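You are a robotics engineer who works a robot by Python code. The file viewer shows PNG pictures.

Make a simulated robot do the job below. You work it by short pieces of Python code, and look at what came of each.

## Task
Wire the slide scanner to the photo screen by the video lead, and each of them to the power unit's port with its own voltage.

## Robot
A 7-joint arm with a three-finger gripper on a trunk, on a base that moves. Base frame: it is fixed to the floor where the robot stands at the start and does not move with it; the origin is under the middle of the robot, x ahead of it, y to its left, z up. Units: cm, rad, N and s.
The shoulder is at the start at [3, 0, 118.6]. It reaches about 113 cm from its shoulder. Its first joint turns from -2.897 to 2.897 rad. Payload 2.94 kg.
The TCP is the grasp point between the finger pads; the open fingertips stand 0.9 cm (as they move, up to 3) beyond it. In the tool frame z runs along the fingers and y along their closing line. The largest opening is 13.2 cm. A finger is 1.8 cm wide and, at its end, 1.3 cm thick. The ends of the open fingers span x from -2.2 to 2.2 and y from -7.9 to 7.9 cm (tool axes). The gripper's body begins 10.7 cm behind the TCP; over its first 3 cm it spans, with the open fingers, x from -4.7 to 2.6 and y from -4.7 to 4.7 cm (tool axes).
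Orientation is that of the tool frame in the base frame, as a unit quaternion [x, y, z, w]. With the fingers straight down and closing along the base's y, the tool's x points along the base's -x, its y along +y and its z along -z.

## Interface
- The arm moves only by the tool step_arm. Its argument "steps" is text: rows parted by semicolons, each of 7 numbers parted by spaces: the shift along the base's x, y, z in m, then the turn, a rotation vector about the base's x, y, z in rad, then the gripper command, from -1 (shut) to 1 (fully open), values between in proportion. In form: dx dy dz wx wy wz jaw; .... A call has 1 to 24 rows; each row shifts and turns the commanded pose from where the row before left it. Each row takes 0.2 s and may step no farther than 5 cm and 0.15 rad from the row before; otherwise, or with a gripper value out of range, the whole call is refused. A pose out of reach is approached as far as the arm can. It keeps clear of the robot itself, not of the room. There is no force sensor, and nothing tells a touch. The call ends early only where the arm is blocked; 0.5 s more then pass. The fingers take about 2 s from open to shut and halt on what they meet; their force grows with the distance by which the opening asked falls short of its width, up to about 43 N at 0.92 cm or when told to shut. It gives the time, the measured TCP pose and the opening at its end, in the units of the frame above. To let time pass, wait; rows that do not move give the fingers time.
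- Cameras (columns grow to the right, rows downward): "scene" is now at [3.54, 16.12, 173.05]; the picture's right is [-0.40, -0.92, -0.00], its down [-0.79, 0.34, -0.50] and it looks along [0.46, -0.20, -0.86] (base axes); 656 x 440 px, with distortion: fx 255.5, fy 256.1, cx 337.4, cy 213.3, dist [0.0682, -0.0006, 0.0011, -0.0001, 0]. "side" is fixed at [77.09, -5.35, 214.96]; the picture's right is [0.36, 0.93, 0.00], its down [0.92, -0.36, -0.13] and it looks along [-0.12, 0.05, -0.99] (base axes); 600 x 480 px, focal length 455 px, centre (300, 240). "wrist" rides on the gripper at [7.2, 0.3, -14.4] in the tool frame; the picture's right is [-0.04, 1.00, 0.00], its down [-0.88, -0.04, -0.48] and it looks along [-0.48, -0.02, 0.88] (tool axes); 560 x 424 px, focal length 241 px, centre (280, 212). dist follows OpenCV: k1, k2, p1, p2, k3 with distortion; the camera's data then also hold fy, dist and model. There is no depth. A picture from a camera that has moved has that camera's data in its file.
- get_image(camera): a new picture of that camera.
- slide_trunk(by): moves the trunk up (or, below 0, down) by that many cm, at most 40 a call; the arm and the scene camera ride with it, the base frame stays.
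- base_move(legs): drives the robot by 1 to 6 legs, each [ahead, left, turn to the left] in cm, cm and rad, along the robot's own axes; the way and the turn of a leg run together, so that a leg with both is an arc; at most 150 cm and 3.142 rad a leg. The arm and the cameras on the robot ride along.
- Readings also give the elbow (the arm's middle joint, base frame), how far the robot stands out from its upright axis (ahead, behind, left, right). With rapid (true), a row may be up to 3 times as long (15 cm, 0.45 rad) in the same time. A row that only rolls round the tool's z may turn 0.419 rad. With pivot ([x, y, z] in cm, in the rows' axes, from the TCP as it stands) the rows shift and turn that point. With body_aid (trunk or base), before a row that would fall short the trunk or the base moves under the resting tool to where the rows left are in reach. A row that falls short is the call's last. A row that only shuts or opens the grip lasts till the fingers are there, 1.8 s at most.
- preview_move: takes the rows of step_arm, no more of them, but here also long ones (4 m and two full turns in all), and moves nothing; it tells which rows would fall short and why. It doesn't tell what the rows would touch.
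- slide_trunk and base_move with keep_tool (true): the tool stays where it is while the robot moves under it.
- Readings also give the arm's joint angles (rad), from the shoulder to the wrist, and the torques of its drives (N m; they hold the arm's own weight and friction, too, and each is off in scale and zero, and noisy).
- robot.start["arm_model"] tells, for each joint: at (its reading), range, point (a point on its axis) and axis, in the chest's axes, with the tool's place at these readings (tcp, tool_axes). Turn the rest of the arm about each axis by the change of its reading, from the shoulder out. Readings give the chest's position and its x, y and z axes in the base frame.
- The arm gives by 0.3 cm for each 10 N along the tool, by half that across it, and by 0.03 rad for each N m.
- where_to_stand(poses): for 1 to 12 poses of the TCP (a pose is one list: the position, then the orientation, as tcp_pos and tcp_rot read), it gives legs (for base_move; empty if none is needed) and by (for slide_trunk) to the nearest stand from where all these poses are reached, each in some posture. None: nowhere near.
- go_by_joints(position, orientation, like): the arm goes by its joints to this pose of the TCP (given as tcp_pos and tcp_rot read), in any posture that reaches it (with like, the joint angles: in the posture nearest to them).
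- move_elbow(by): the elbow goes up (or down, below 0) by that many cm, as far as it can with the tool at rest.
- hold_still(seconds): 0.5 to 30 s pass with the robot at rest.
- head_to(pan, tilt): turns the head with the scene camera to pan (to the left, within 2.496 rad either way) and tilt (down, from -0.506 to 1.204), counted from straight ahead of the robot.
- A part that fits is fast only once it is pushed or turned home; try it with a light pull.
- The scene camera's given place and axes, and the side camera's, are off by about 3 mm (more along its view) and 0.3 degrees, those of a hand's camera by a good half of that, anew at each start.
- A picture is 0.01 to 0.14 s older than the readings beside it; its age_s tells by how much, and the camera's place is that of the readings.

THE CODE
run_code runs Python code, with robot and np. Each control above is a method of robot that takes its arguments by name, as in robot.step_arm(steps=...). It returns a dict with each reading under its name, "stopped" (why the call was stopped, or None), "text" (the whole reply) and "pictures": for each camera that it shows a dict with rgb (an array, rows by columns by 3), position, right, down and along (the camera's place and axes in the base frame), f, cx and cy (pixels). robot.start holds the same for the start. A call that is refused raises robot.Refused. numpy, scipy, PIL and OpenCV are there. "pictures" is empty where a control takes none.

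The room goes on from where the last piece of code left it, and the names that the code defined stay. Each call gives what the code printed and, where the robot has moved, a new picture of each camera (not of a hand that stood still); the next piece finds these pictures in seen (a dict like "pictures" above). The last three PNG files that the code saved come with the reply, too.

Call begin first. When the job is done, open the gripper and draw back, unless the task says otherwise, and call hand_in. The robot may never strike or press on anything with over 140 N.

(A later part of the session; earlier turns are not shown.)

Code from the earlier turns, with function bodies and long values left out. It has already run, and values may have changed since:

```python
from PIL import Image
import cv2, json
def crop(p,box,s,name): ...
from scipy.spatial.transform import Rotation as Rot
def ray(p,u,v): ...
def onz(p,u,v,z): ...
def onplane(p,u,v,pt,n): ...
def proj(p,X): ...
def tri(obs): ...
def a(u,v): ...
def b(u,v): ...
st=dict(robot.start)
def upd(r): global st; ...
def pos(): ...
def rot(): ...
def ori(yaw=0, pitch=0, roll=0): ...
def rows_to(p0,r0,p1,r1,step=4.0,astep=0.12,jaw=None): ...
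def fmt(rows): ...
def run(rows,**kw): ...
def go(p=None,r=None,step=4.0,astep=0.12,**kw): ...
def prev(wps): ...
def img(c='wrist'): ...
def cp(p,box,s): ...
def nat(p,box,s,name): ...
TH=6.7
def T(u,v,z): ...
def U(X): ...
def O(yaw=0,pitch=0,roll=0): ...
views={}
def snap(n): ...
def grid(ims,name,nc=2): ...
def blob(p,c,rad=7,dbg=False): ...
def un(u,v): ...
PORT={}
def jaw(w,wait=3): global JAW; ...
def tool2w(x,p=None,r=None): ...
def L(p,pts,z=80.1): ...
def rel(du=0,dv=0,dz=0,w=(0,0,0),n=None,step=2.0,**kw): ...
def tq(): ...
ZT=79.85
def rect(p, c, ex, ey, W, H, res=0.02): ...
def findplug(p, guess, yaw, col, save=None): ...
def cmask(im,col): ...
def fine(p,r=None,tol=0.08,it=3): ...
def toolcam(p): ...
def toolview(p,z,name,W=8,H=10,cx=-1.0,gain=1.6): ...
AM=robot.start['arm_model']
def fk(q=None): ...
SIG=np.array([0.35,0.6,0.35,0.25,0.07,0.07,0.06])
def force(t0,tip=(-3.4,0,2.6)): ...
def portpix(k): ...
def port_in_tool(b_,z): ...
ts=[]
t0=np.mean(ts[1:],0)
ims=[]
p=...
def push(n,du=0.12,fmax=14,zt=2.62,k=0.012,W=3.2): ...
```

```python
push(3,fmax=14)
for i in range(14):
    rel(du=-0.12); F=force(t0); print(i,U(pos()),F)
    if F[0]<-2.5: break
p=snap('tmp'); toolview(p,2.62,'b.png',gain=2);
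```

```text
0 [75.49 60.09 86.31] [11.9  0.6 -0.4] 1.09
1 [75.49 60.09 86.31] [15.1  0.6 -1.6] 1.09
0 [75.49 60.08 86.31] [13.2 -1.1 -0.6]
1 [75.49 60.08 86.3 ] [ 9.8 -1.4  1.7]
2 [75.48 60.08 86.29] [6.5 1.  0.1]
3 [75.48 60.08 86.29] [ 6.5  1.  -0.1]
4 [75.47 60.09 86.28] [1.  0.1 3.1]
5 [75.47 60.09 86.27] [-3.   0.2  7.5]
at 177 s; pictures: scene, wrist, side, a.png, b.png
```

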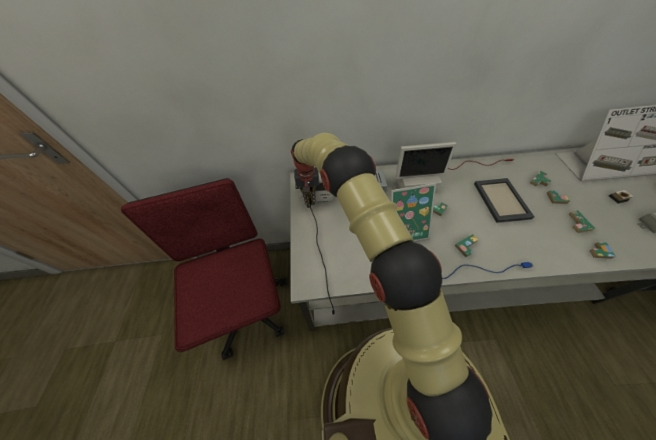

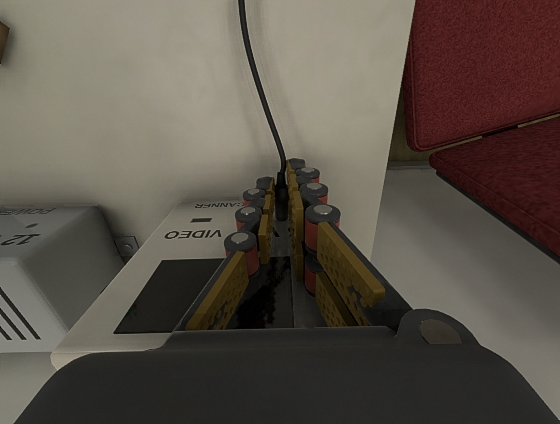

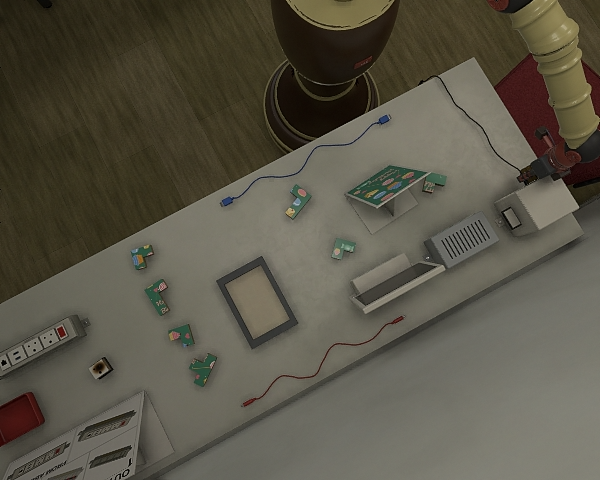

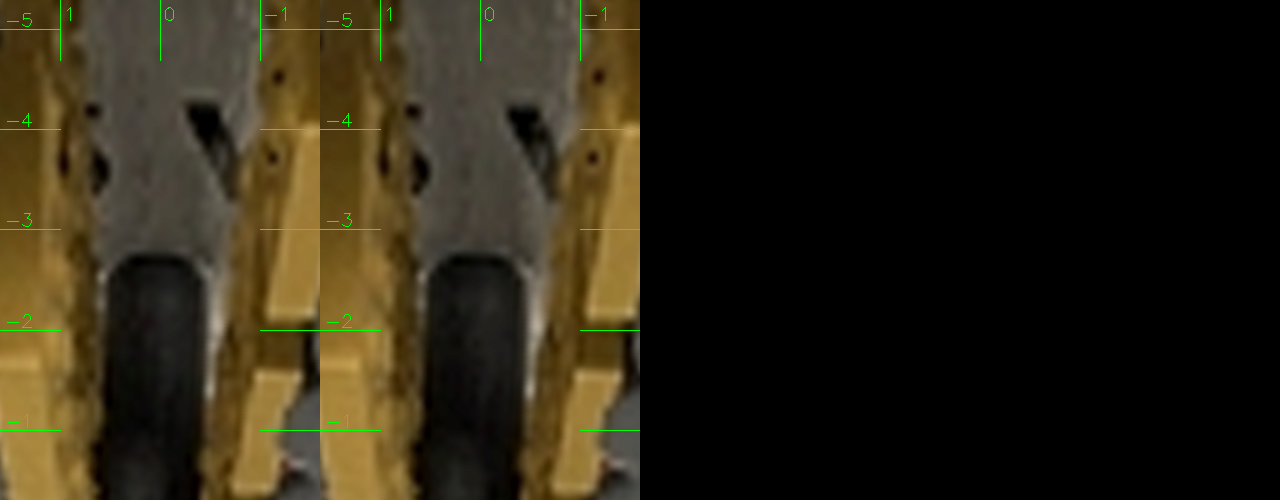

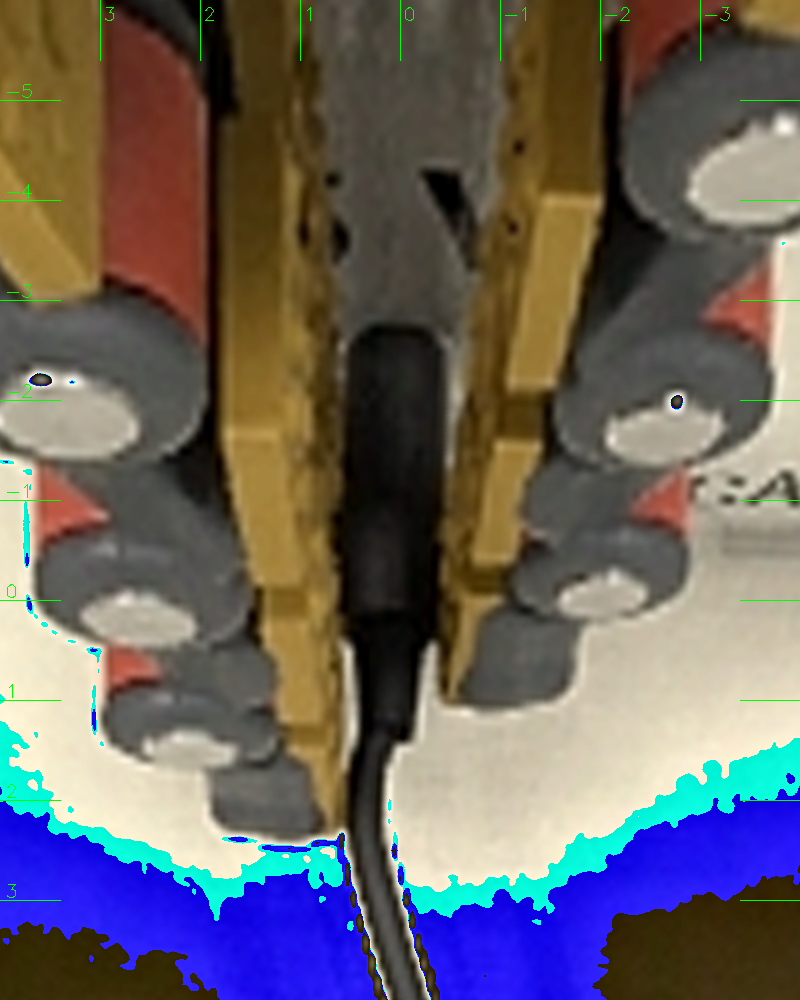

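```python
_tv=toolview
def toolview(p,z,name,W=8,H=10,cx=-1.0,gain=1.6): return _tv(p,z,name,W,H,cx,float(gain))
rel(du=0.14,dz=-0.05); print(force(t0))
jaw(3.6,4)
rel(du=-0.5,dz=0.3); rel(dz=3,du=-1)
go(T(72,59,91),O(0,0)); jaw(9); p=snap('chk'); toolview(p,7.0,'a.png',cx=-4)
go(T(44,53,98),O(0,0))
```

```text
[1.6 2.4 3.7]
width 3.59
at [64.45 66.95 91.13] err [-0.17 -0.05  0.13] [ 0.3  0.6 -0.2] w 3.59
width 8.9
at [37.42 57.74 98.39] err [-0.1  -0.03  0.39] [ 0.1  0.2 -0.2] w 8.9
at 190 s; pictures: scene, wrist, side, a.png
```

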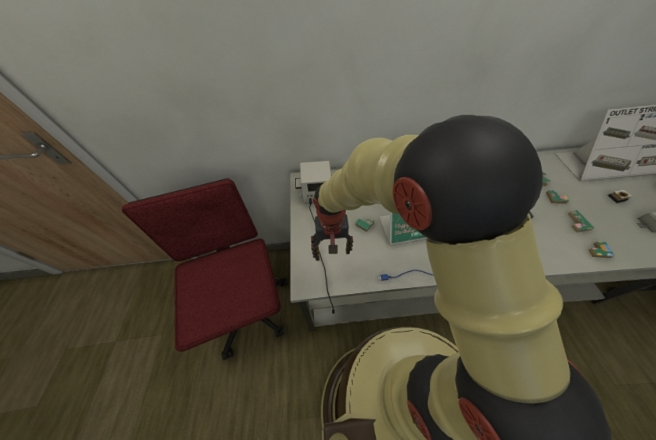

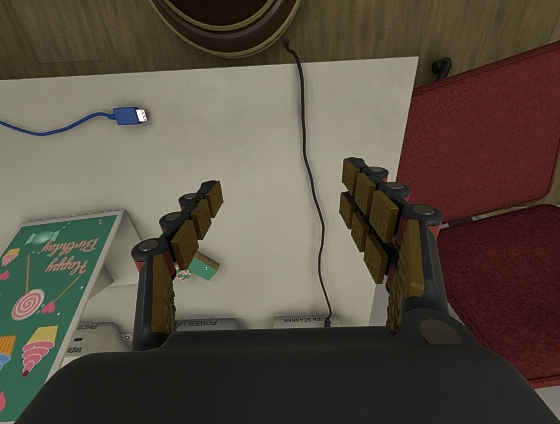

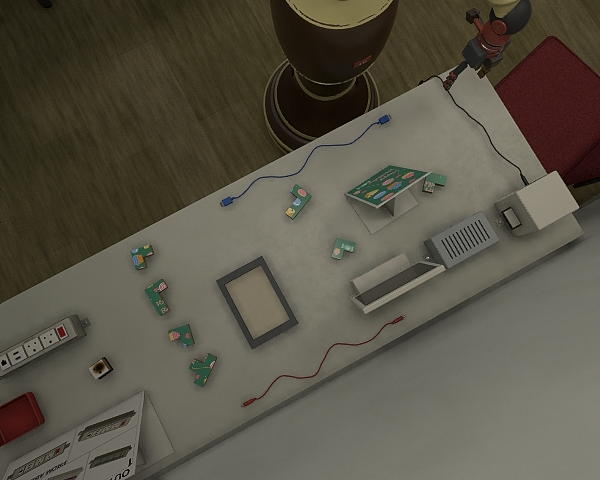

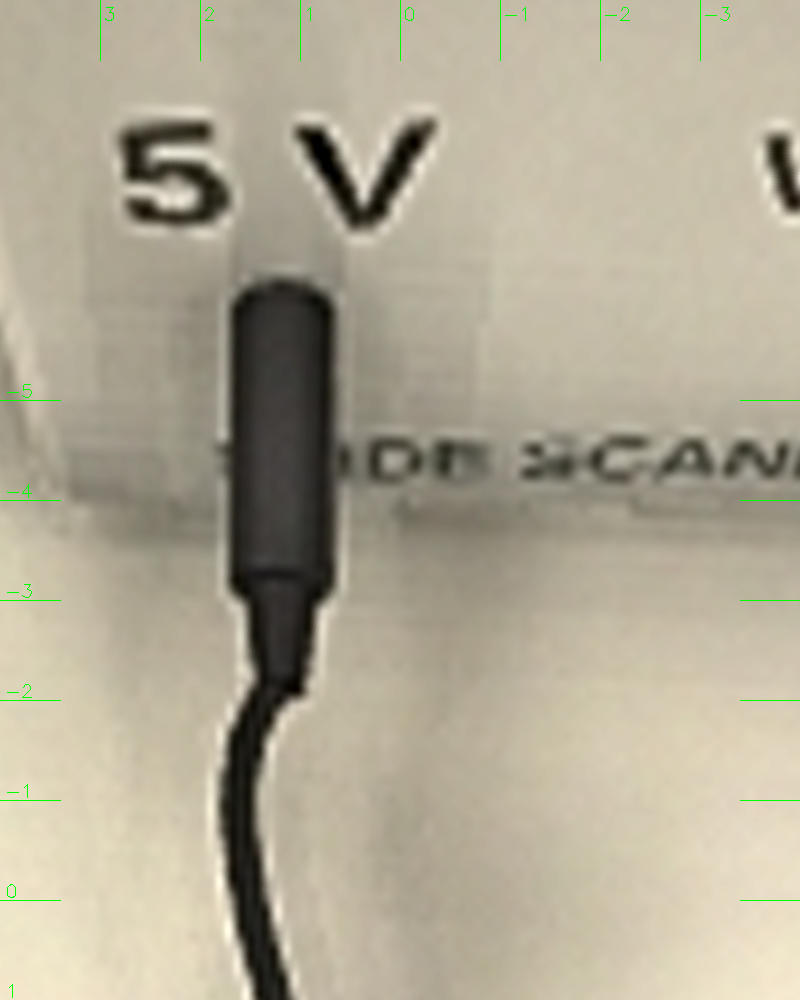

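```python
pw=seen['wrist']
for c_ in[(297,62),(301,85),(303,110),(303,140),(306,165)]: print(U(onz(pw,*c_,80.1)))
X,e=tri([(seen['scene'],333,313),(seen['side'],420,85),(pw,284,41)]);print('tip',U(X),e)
jaw(3.5)
go(T(39,55.7,87),O(0,0),step=2); p=snap('g'); toolview(p,6.8,'a.png',W=10,H=12,cx=1)
```

```text
[34.6 55.6 80.1]
[36.98 56.05 80.1 ]
[39.77 56.28 80.1 ]
[43.46 56.27 80.1 ]
[46.89 56.67 80.1 ]
tip [31.88 54.39 70.05] [[-0.5, 0.2], [-1.2, -1.3], [0.0, 5.1]]
width 3.46
at [32.02 59.64 86.63] err [-0.22 -0.23 -0.37] [ 0.  -0.3 -0.4] w 3.46
at 198 s; pictures: scene, wrist, side, a.png
```

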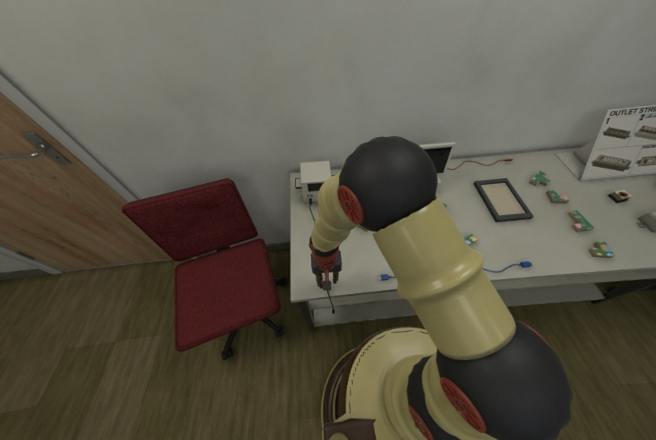

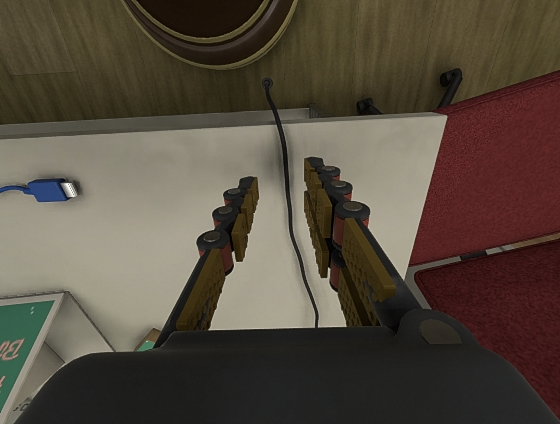

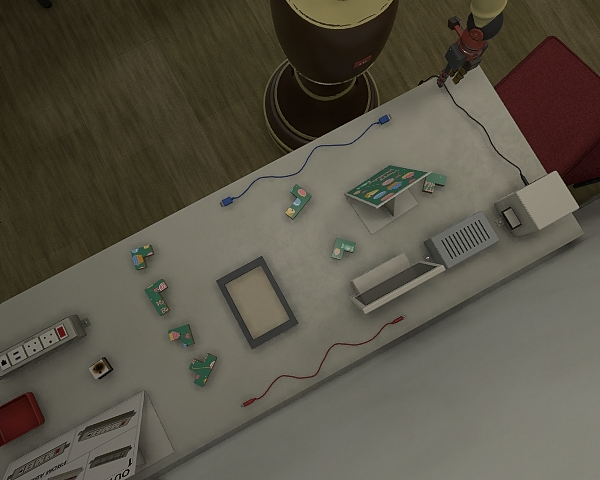

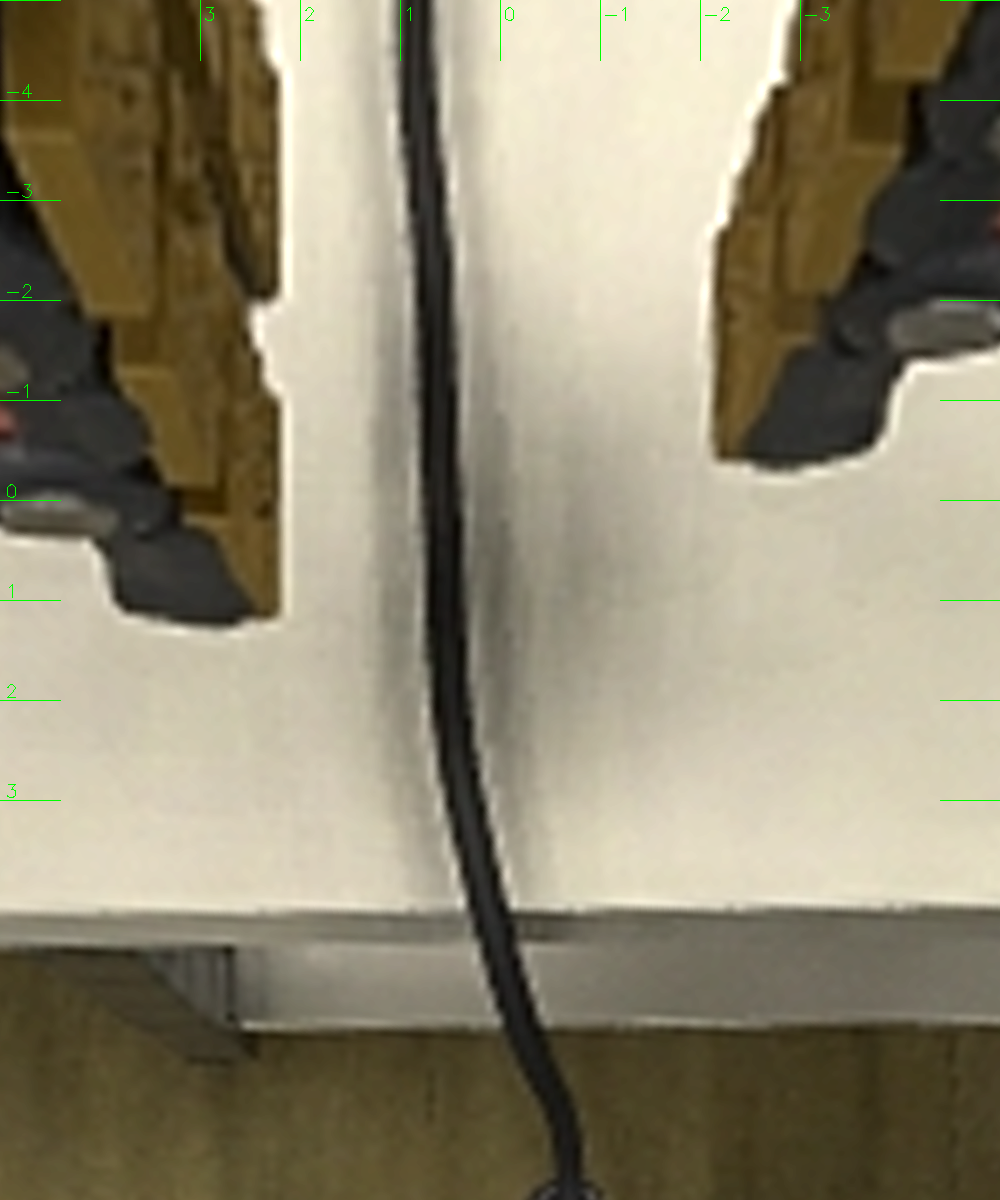

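```python
go(T(37.5,55.95,83.6),O(2,0),step=1.5); fine(T(37.5,55.95,83.0),O(2,0))
rel(dz=-0.08); print(U(pos()))
jaw(0,6)
go(T(38.5,56,88),step=1.5); go(T(41,55.5,96),step=1.5)
```

```text
at [30.9  59.92 83.82] err [ 0.18 -0.02  0.22] [-0.1 -0.   0. ] w 3.46
fine [37.55 55.94 83.08] [ 0.05 -0.01  0.08] [-0.2  0.1  0. ]
[37.56 55.94 83.07]
width 0.2
at [31.88 60.03 88.05] err [ 0.18 -0.08  0.05] [0. 0. 0.] w 0.2
at [34.09 59.84 96.14] err [-0.15 -0.06  0.14] [0. 0. 0.] w 0.2
at 212 s; pictures: scene, wrist, side
```

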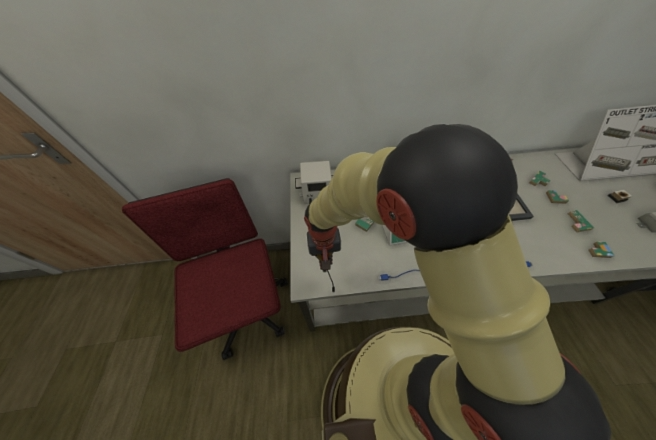

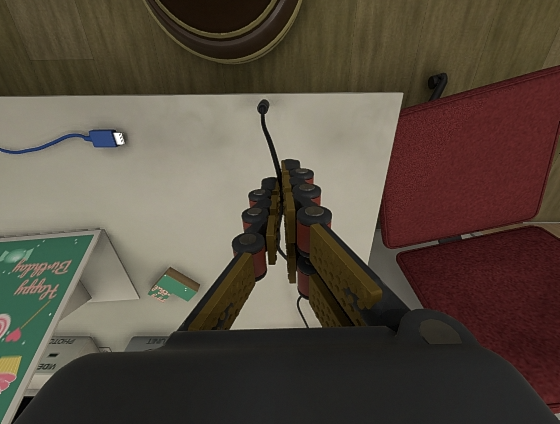

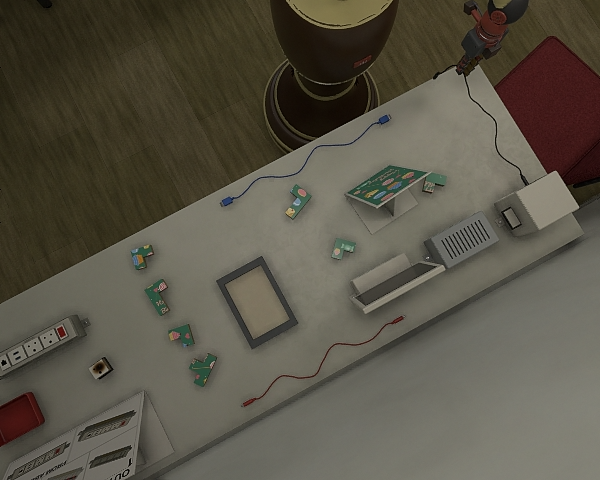

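```python
go(T(46,50,98),O(45,0),step=1.5,astep=0.06)
go(T(47.5,42,97),O(80,0),step=1.5,astep=0.06)
upd(robot.hold_still(seconds=1))
go(T(47.5,42,93),step=1)
go(T(47,45,88),step=1)
go(T(46.5,47,83.4),step=1)
```

```text
at [39.77 55.08 97.85] err [-0.08  0.05 -0.15] [ 0.3  0.1 -0. ] w 0.09
at [42.49 47.26 96.82] err [ 0.21  0.   -0.18] [ 0.1  0.1 -0. ] w 0.09
at [42.25 47.21 93.13] err [-0.03 -0.05  0.13] [0. 0. 0.] w 0.09
at [41.37 50.36 87.99] err [-0.06  0.18 -0.01] [-0.2  0.  -0.1] w 0.09
at [40.63 51.92 83.32] err [-0.07 -0.18 -0.08] [0. 0. 0.] w 0.09
at 227 s; pictures: scene, wrist, side
```

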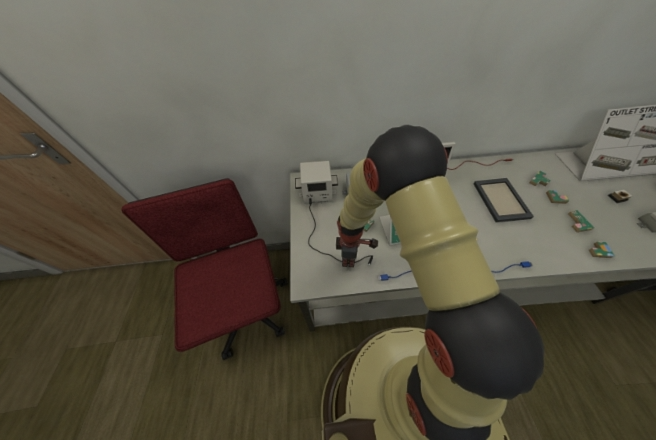

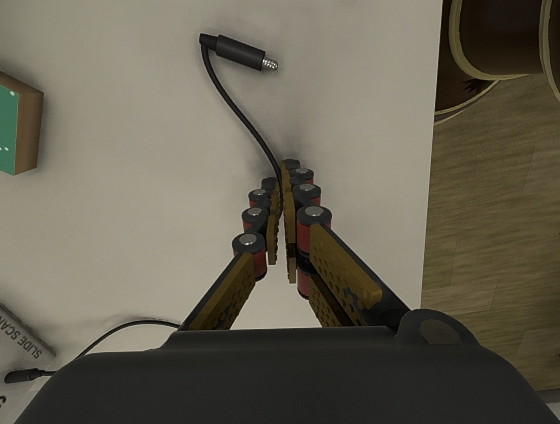

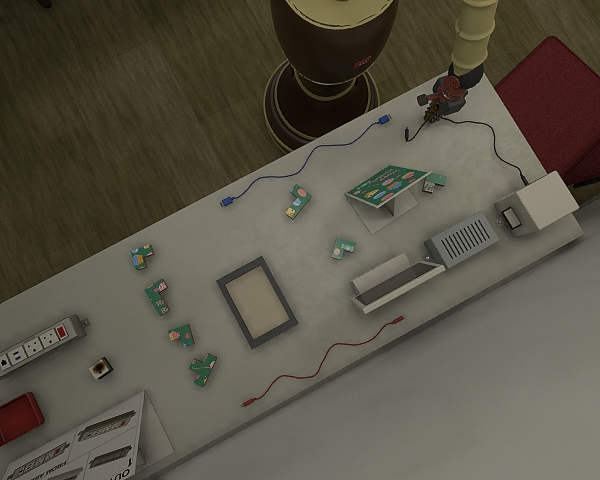

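```python
ims=[]
go(T(46,50,84),step=1); ims.append(Image.fromarray(img()['rgb']))
go(T(45.5,53,84),step=1); ims.append(Image.fromarray(img()['rgb']))
grid(ims,'a.png')
```

```text
at [39.83 54.99 83.93] err [-0.02 -0.04 -0.07] [0.  0.  0.5] w 0.09
at [38.95 57.99 84.05] err [-0.06  0.04  0.05] [0. 0. 0.] w 0.09
at 230 s; pictures: scene, wrist, side, a.png
```

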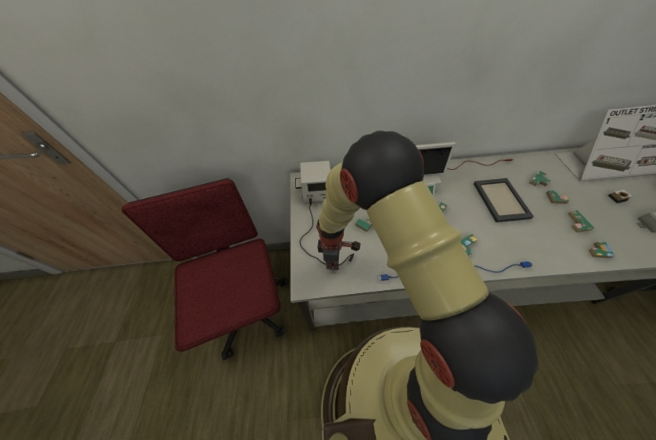

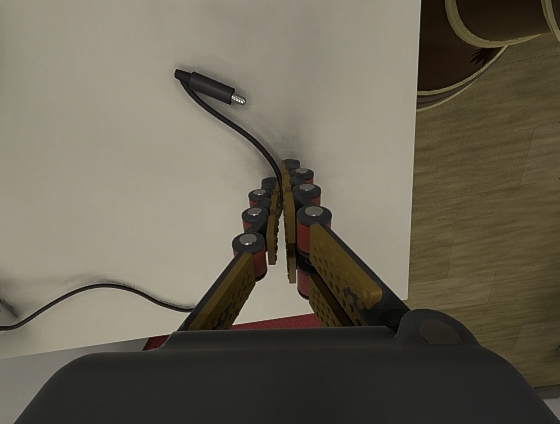

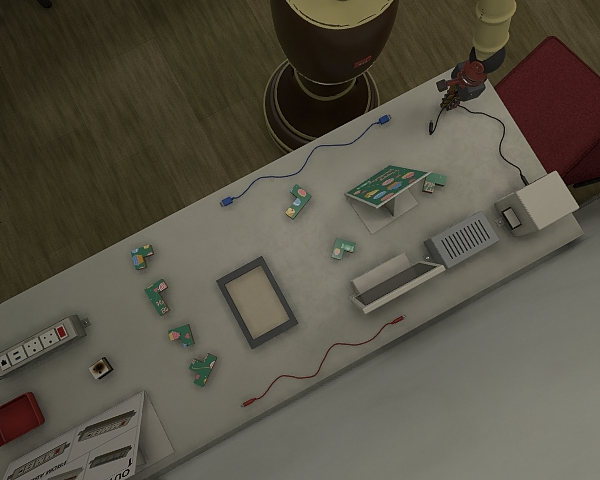

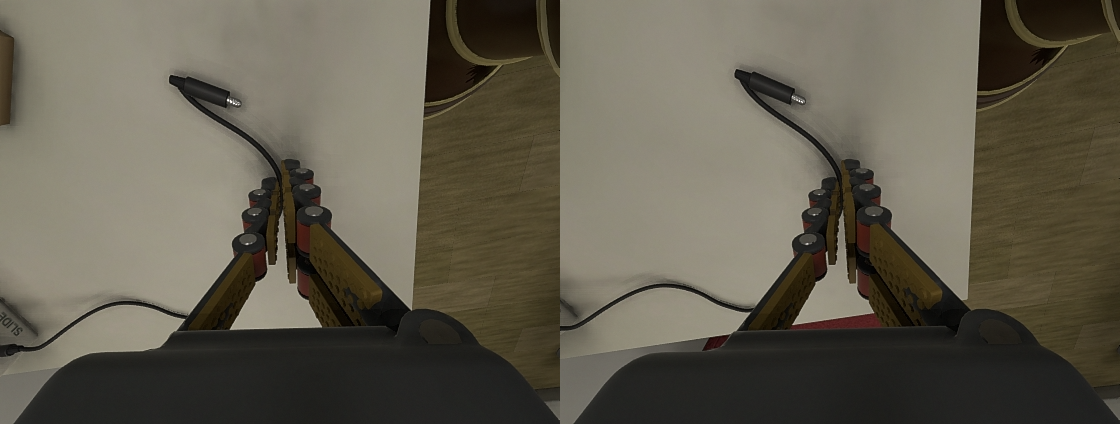

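```python
go(T(46,51,97),step=1.5); go(T(48,41,97),O(85,0),step=1.5); upd(robot.hold_still(seconds=1))
p=snap('g'); d=img('side'); s=img('scene')
crop(d,(370,60,490,180),6,'a.png'); crop(s,(310,200,410,300),7,'b.png')
```

```text
at [39.78 56.04 96.93] err [ 0.04  0.02 -0.07] [ 0.1 -0.1  0. ] w 0.09
at [42.95 46.4  97.03] err [0.06 0.08 0.03] [ 0.  -0.2 -0.2] w 0.09
at 237 s; pictures: scene, wrist, side, a.png, b.png
```

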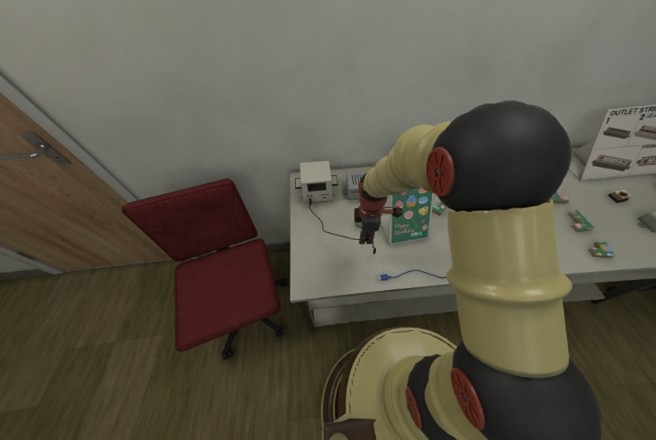

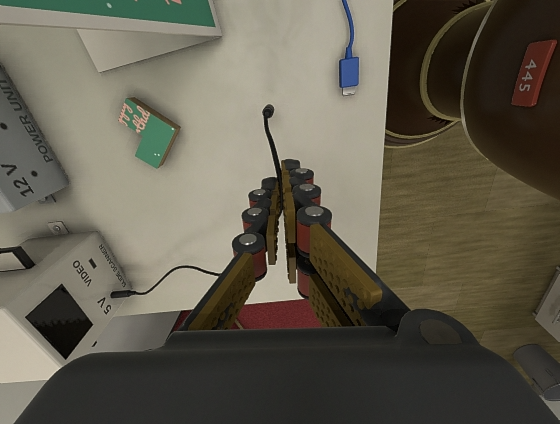

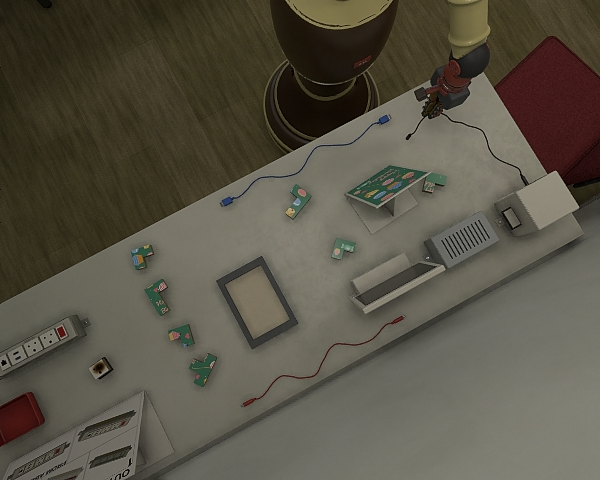

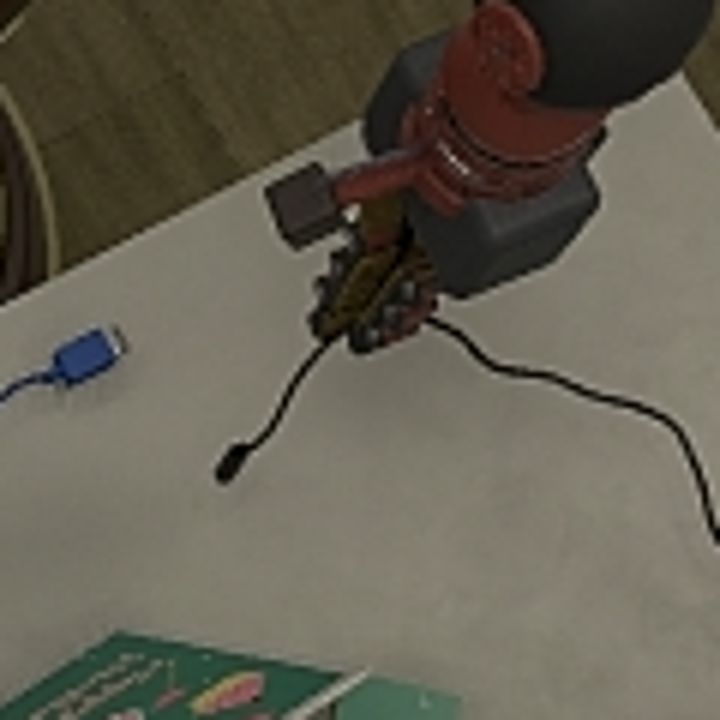

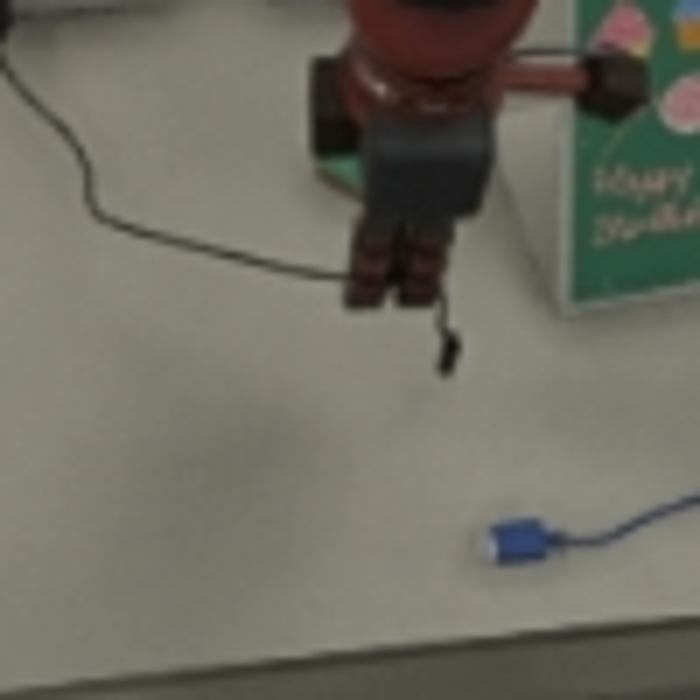

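```python
X,e=tri([cp(d,(370,60),6)(226,476),cp(s,(310,200),7)(446,372),(p,269,109)]); print('body front',U(X),e)
zt=X[2]-1.0-ZT; print(zt)
z0=pos()[2]-zt
go(T(48,40,z0+0.3),step=1)
ims=[]
for v_,z_ in[(41.5,z0-0.6),(44.5,z0-2.5),(47,z0-5.5)]:
    go(T(47.7,v_,z_),step=0.6); ims.append(Image.fromarray(img()['rgb']))
grid(ims,'a.png')
```

```text
body front [49.17 36.36 83.14] [[-0.4, -0.5], [0.4, 0.5], [-3.1, 2.2]]
2.2900000000000063
at [42.98 45.09 95.15] err [-0.03 -0.24  0.11] [0. 0. 0.] w 0.09
at [42.57 46.73 94.12] err [ 0.04 -0.05 -0.02] [-0.1 -0.1 -0. ] w 0.09
at [42.2  49.98 92.35] err [0.02 0.22 0.11] [0. 0. 0.] w 0.09
at [41.98 52.15 89.13] err [ 0.09 -0.09 -0.11] [-0.   0.2 -0. ] w 0.09
at 246 s; pictures: scene, wrist, side, a.png
```

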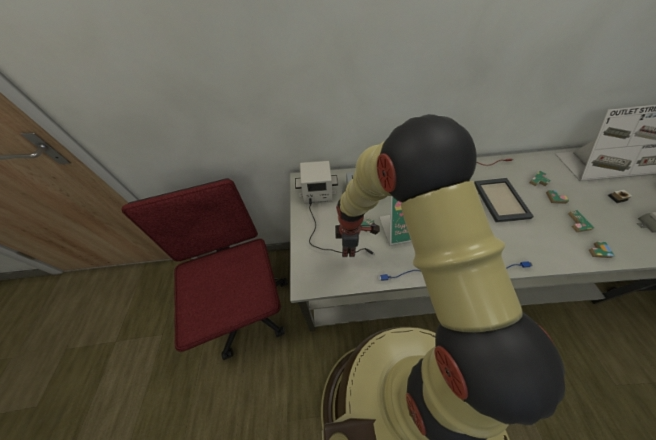

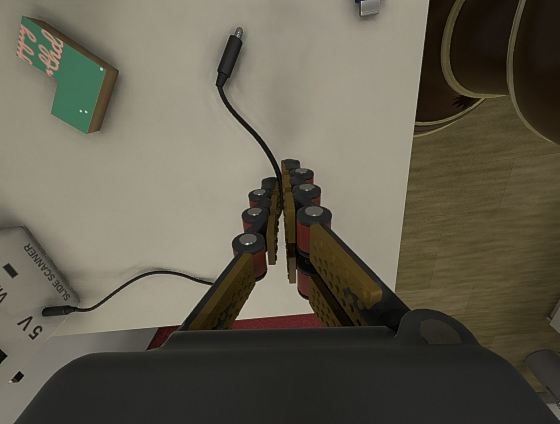

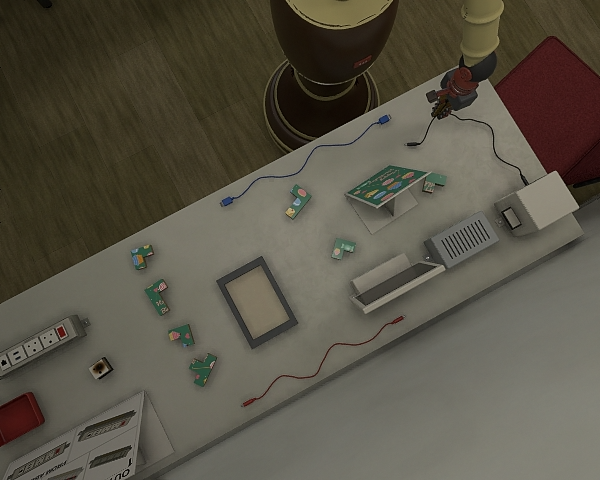

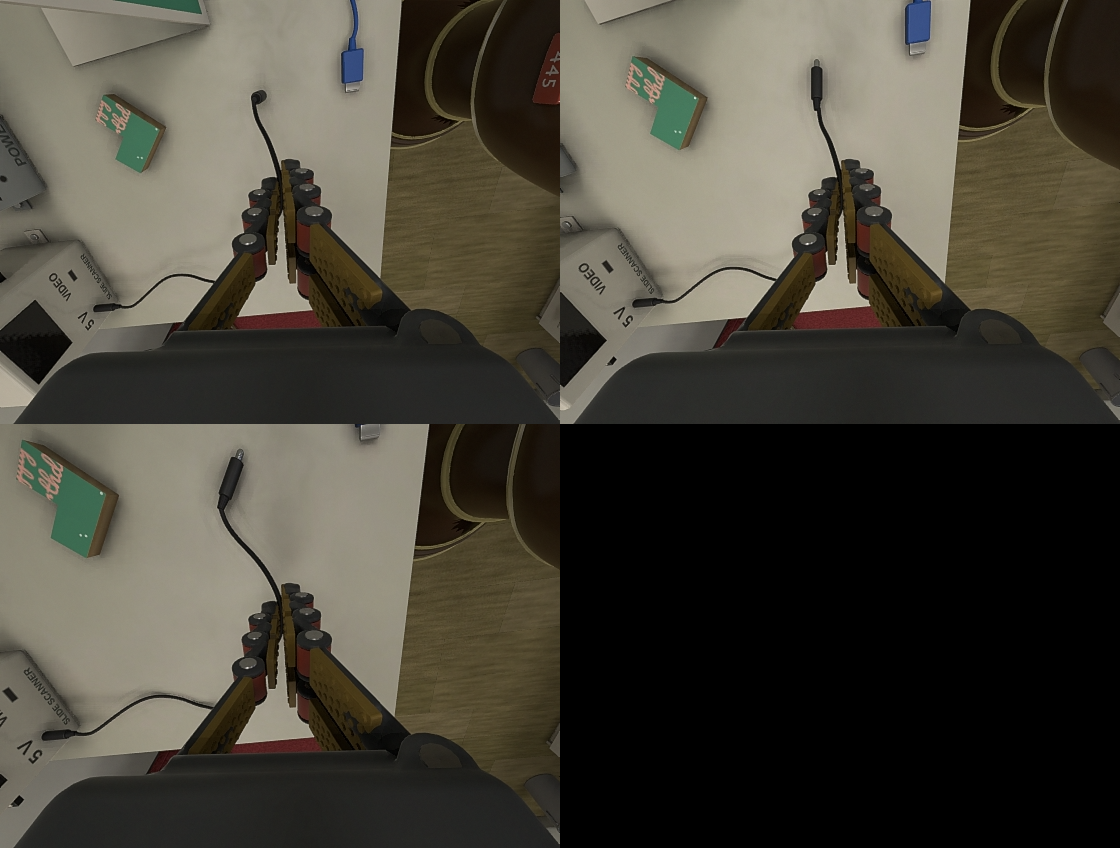

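```python
go(T(45,50.5,83.3),O(80,0),step=0.8)
ims=[Image.fromarray(img()['rgb'])]
jaw(1.0); ims.append(Image.fromarray(img()['rgb']))
jaw(4.0); ims.append(Image.fromarray(img()['rgb']))
go(T(46,48,94),step=2); upd(robot.hold_still(seconds=2))
grid(ims,'a.png')
```

```text
at [38.79 55.44 83.38] err [-0.01  0.03  0.08] [0.3 0.3 0.1] w 0.09
width 1.04
width 4.04
at [39.97 53.21 93.8 ] err [-0.12  0.17 -0.2 ] [ 0.1 -0.1  0.2] w 4.04
at 255 s; pictures: scene, wrist, side, a.png
```

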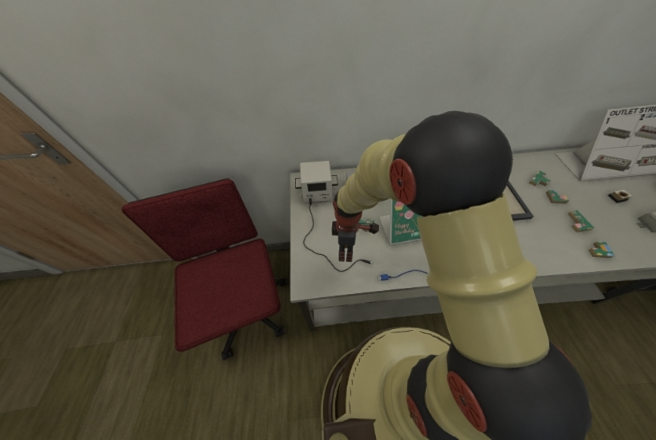

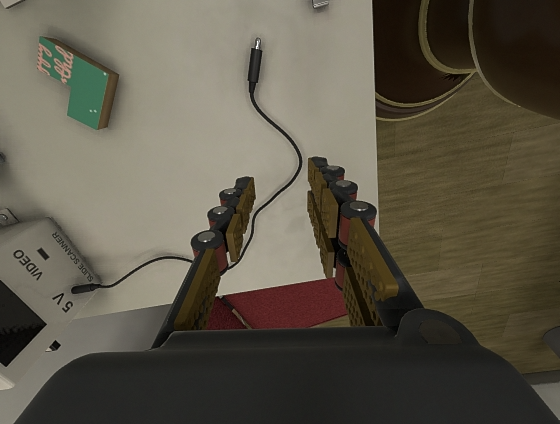

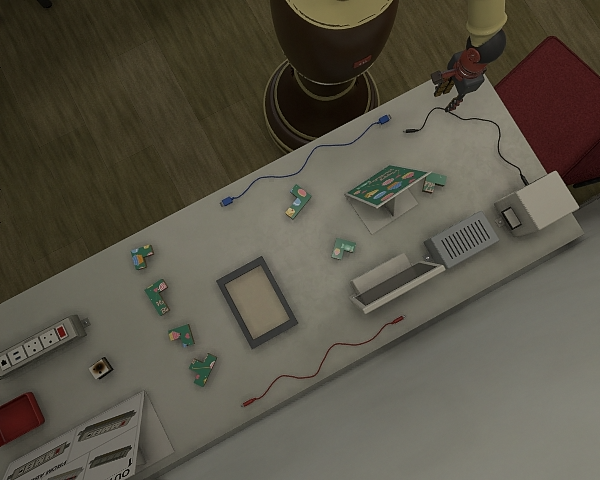

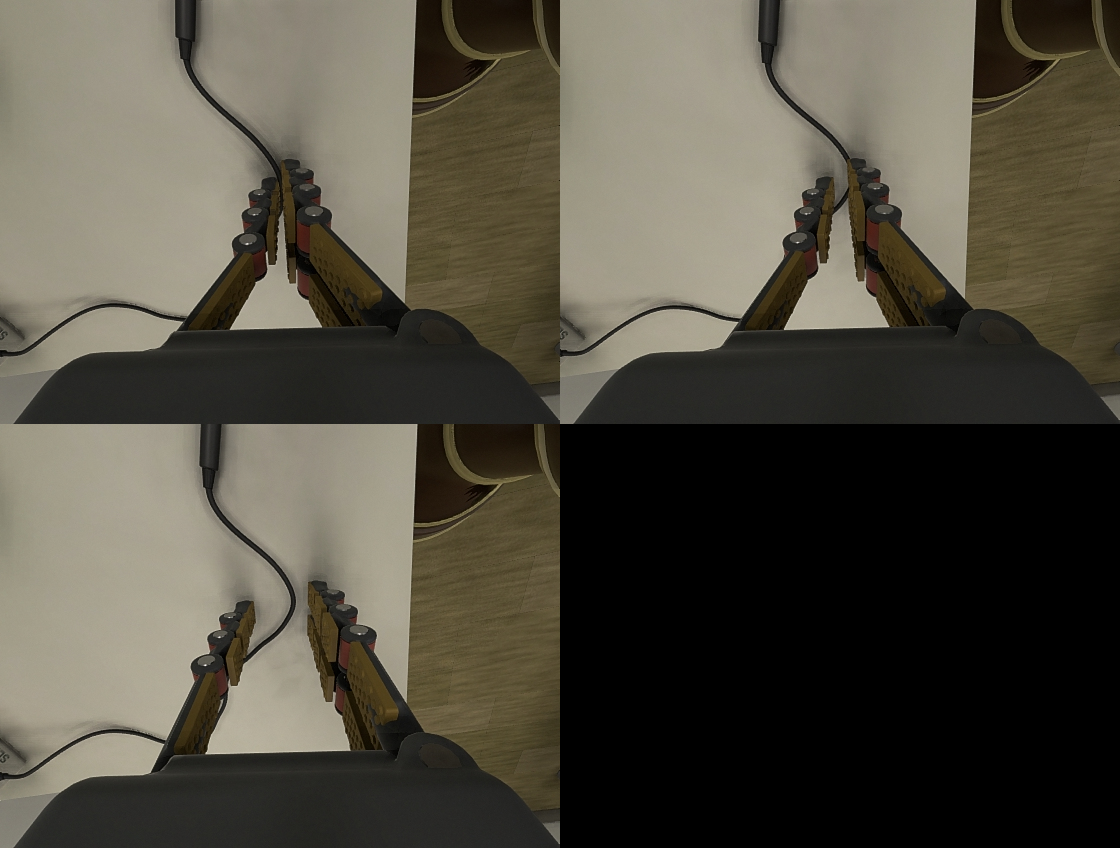

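```python
c,y=findplug(seen['wrist'],U(onz(seen['wrist'],255,65,80.35))[:2],-105,'black')
def hd(y): a_=np.radians(TH+y); return np.array([np.cos(a_),np.sin(a_),0])
def plug_in_tool(p,z,col,name=None,cx=-1.0):
    im,X=rect(toolcam(p),[cx,0,z],[0,-1,0],[-1,0,0],8,10,0.02)
    if col=='black':
        g=im.astype(float); m=((g.mean(2)<0.40*np.percentile(g.mean(2),60)+6)&(np.abs(g[...,0]-g[...,2])<10)).astype(np.uint8)
    else: m=cmask(im,col).astype(np.uint8)
    m=cv2.morphologyEx(m,cv2.MORPH_CLOSE,np.ones((5,5),np.uint8))
    k=61 if col=='blue' else 35
    mo=cv2.morphologyEx(m,cv2.MORPH_OPEN,cv2.getStructuringElement(cv2.MORPH_ELLIPSE,(k,k)))
    n,lab,stt,cen=cv2.connectedComponentsWithStats(mo)
    i=1+np.argmin([np.hypot(*(cen[j]-[200,250])*[3,1]) for j in range(1,n)])
    M=lab==i; rows=np.where(M.any(1))[0]; r0=rows[0]
    rr=np.arange(r0+30,min(r0+120,rows[-1])); cc=np.array([np.where(M[r_])[0].mean() for r_ in rr]); wd=np.mean([M[r_].sum() for r_ in rr])*0.02
    sl,ic=np.polyfit(rr,cc,1)
    xf=X[r0,0,0]-0.01; yf=4-((sl*r0+ic)+.5)*0.02; yaw=np.degrees(np.arctan(sl))
    print('front sil x %.2f y %.2f  yaw(left+) %.1f width %.2f'%(xf,yf,yaw,wd))
    if name:
        o=toolview(p,z,None,cx=cx); cs,_=cv2.findContours(cv2.resize(M.astype(np.uint8),None,fx=2,fy=2,interpolation=0),cv2.RETR_EXTERNAL,cv2.CHAIN_APPROX_NONE); cv2.drawContours(o,cs,-1,(0,255,255),1); Image.fromarray(o).save(name)
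    return xf,yf,yaw
prev([(T(45,44,96),O(0,0)),(c-hd(y)*1+[0,0,12],O(y,0))])
go(T(45,44,96),O(0,0)); go(c-hd(y)*1+[0,0,12],O(y,0)); go(c-hd(y)*1.0+[0,0,5],O(y,0),step=2)
p=snap('g'); plug_in_tool(p,pos()[2]-80.35,'black','a.png'); c,y=findplug(p,U(c)[:2],y,'black')
```

```text
plug centre [46.63 39.38 80.35] yaw -114.4 len -1.55..1.51 wid 1.09
every row is in reach
at [39.59 48.87 96.26] err [ 0.03 -0.08  0.26] [ 0.2  0.  -0.2] w 4.04
at [42.1  45.65 92.25] err [ 0.08  0.14 -0.1 ] [-0.   0.3  0.2] w 4.04
at [41.93 45.39 85.51] err [-0.09 -0.12  0.16] [ 0.3 -0.2 -0.1] w 4.04
front sil x -2.26 y 0.19  yaw(left+) 0.8 width 1.04
plug centre [46.93 39.88 80.35] yaw -114.4 len -0.75..0.75 wid 1.00
at 263 s; pictures: scene, wrist, side, a.png
```

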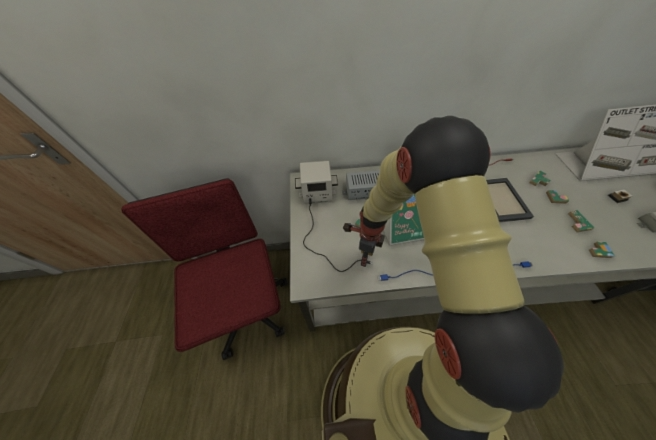

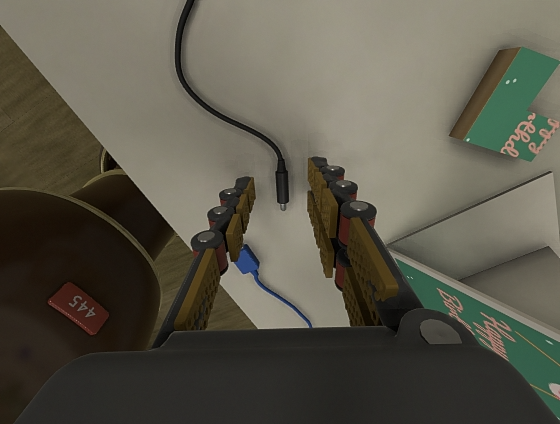

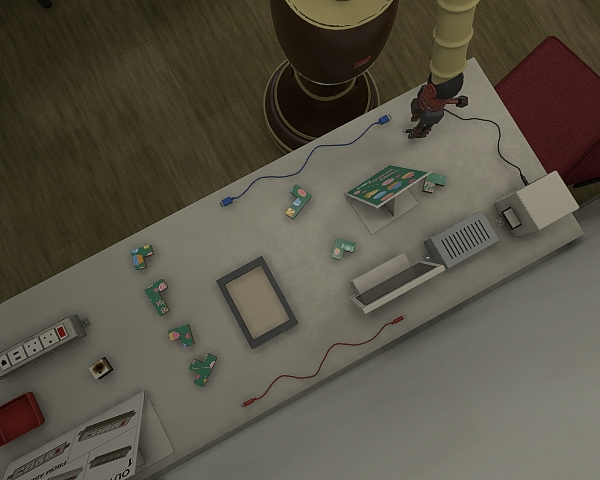

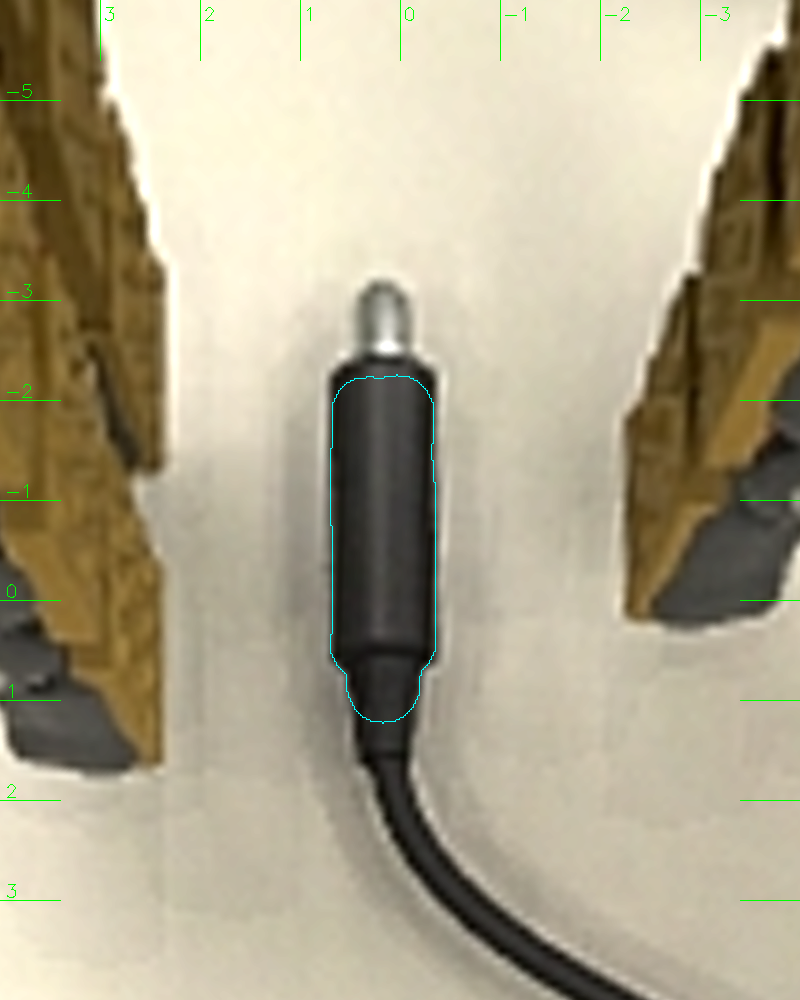

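```python
def relt(dx=0,dy=0,dz=0,dyaw=0):
    d=U(rot().apply([dx,dy,0])); return rel(d[0],d[1],dz,w=(0,0,np.radians(dyaw)),step=1.0)
jaw(2.6)
relt(0.27,0.11,83.03-pos()[2]); print(U(pos()))
p=snap('g'); toolview(p,2.65,'a.png');
```

```text
width 2.62
[47.04 40.2  83.17]
at 265 s; pictures: scene, wrist, side, a.png
```

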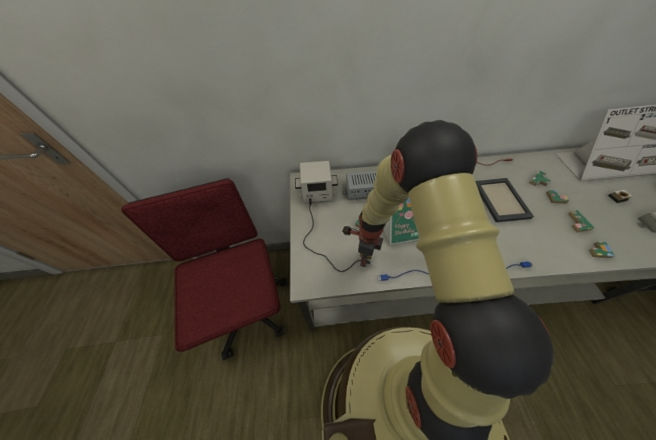

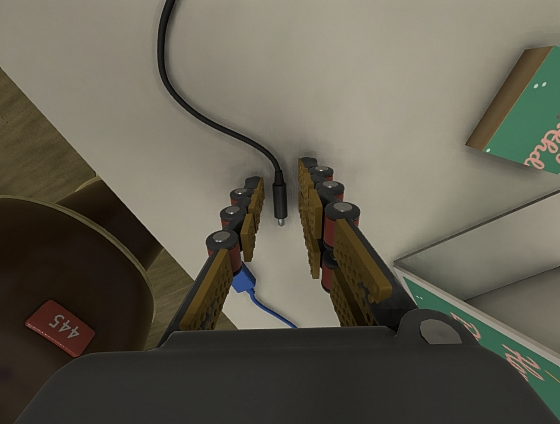

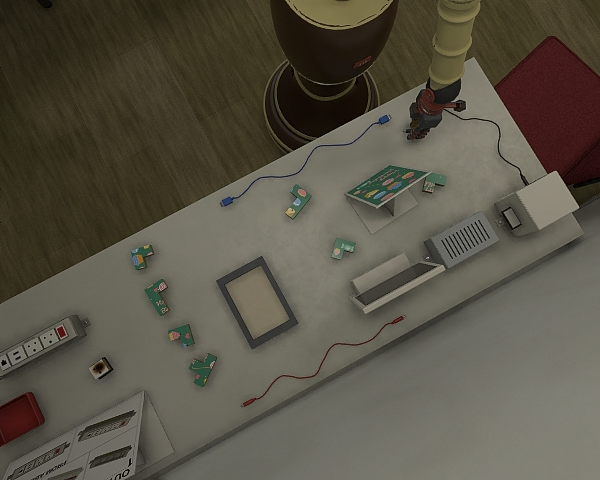

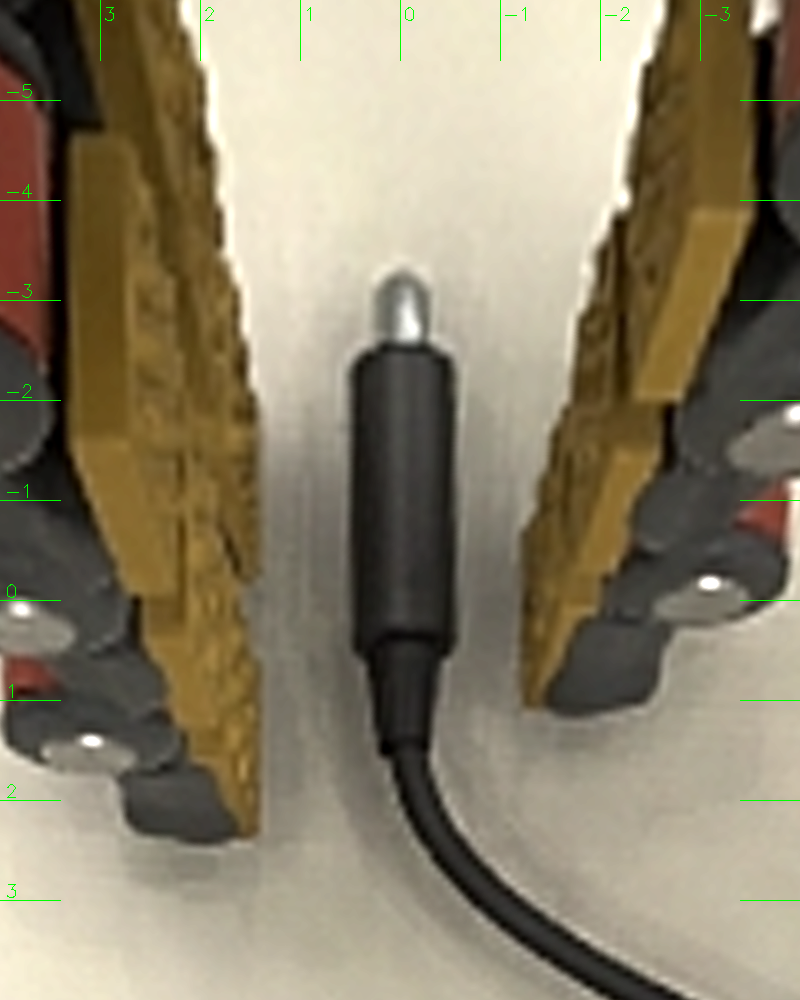

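```python
relt(0.12,-0.08,-0.15); print(U(pos()))
jaw(1.3); jaw(0,6); zg=pos()[2]; print(U(pos()))
p=snap('g'); i1=toolview(p,2.62,None,W=5)
rel(dz=4,step=1); p=snap('g'); i2=toolview(p,2.62,None,W=5)
grid([Image.fromarray(i1),Image.fromarray(i2)],'a.png')
```

```text
[47.03 40.45 82.96]
width 1.34
width 1.09
[47.1  40.44 82.87]
at 271 s; pictures: scene, wrist, side, a.png
```

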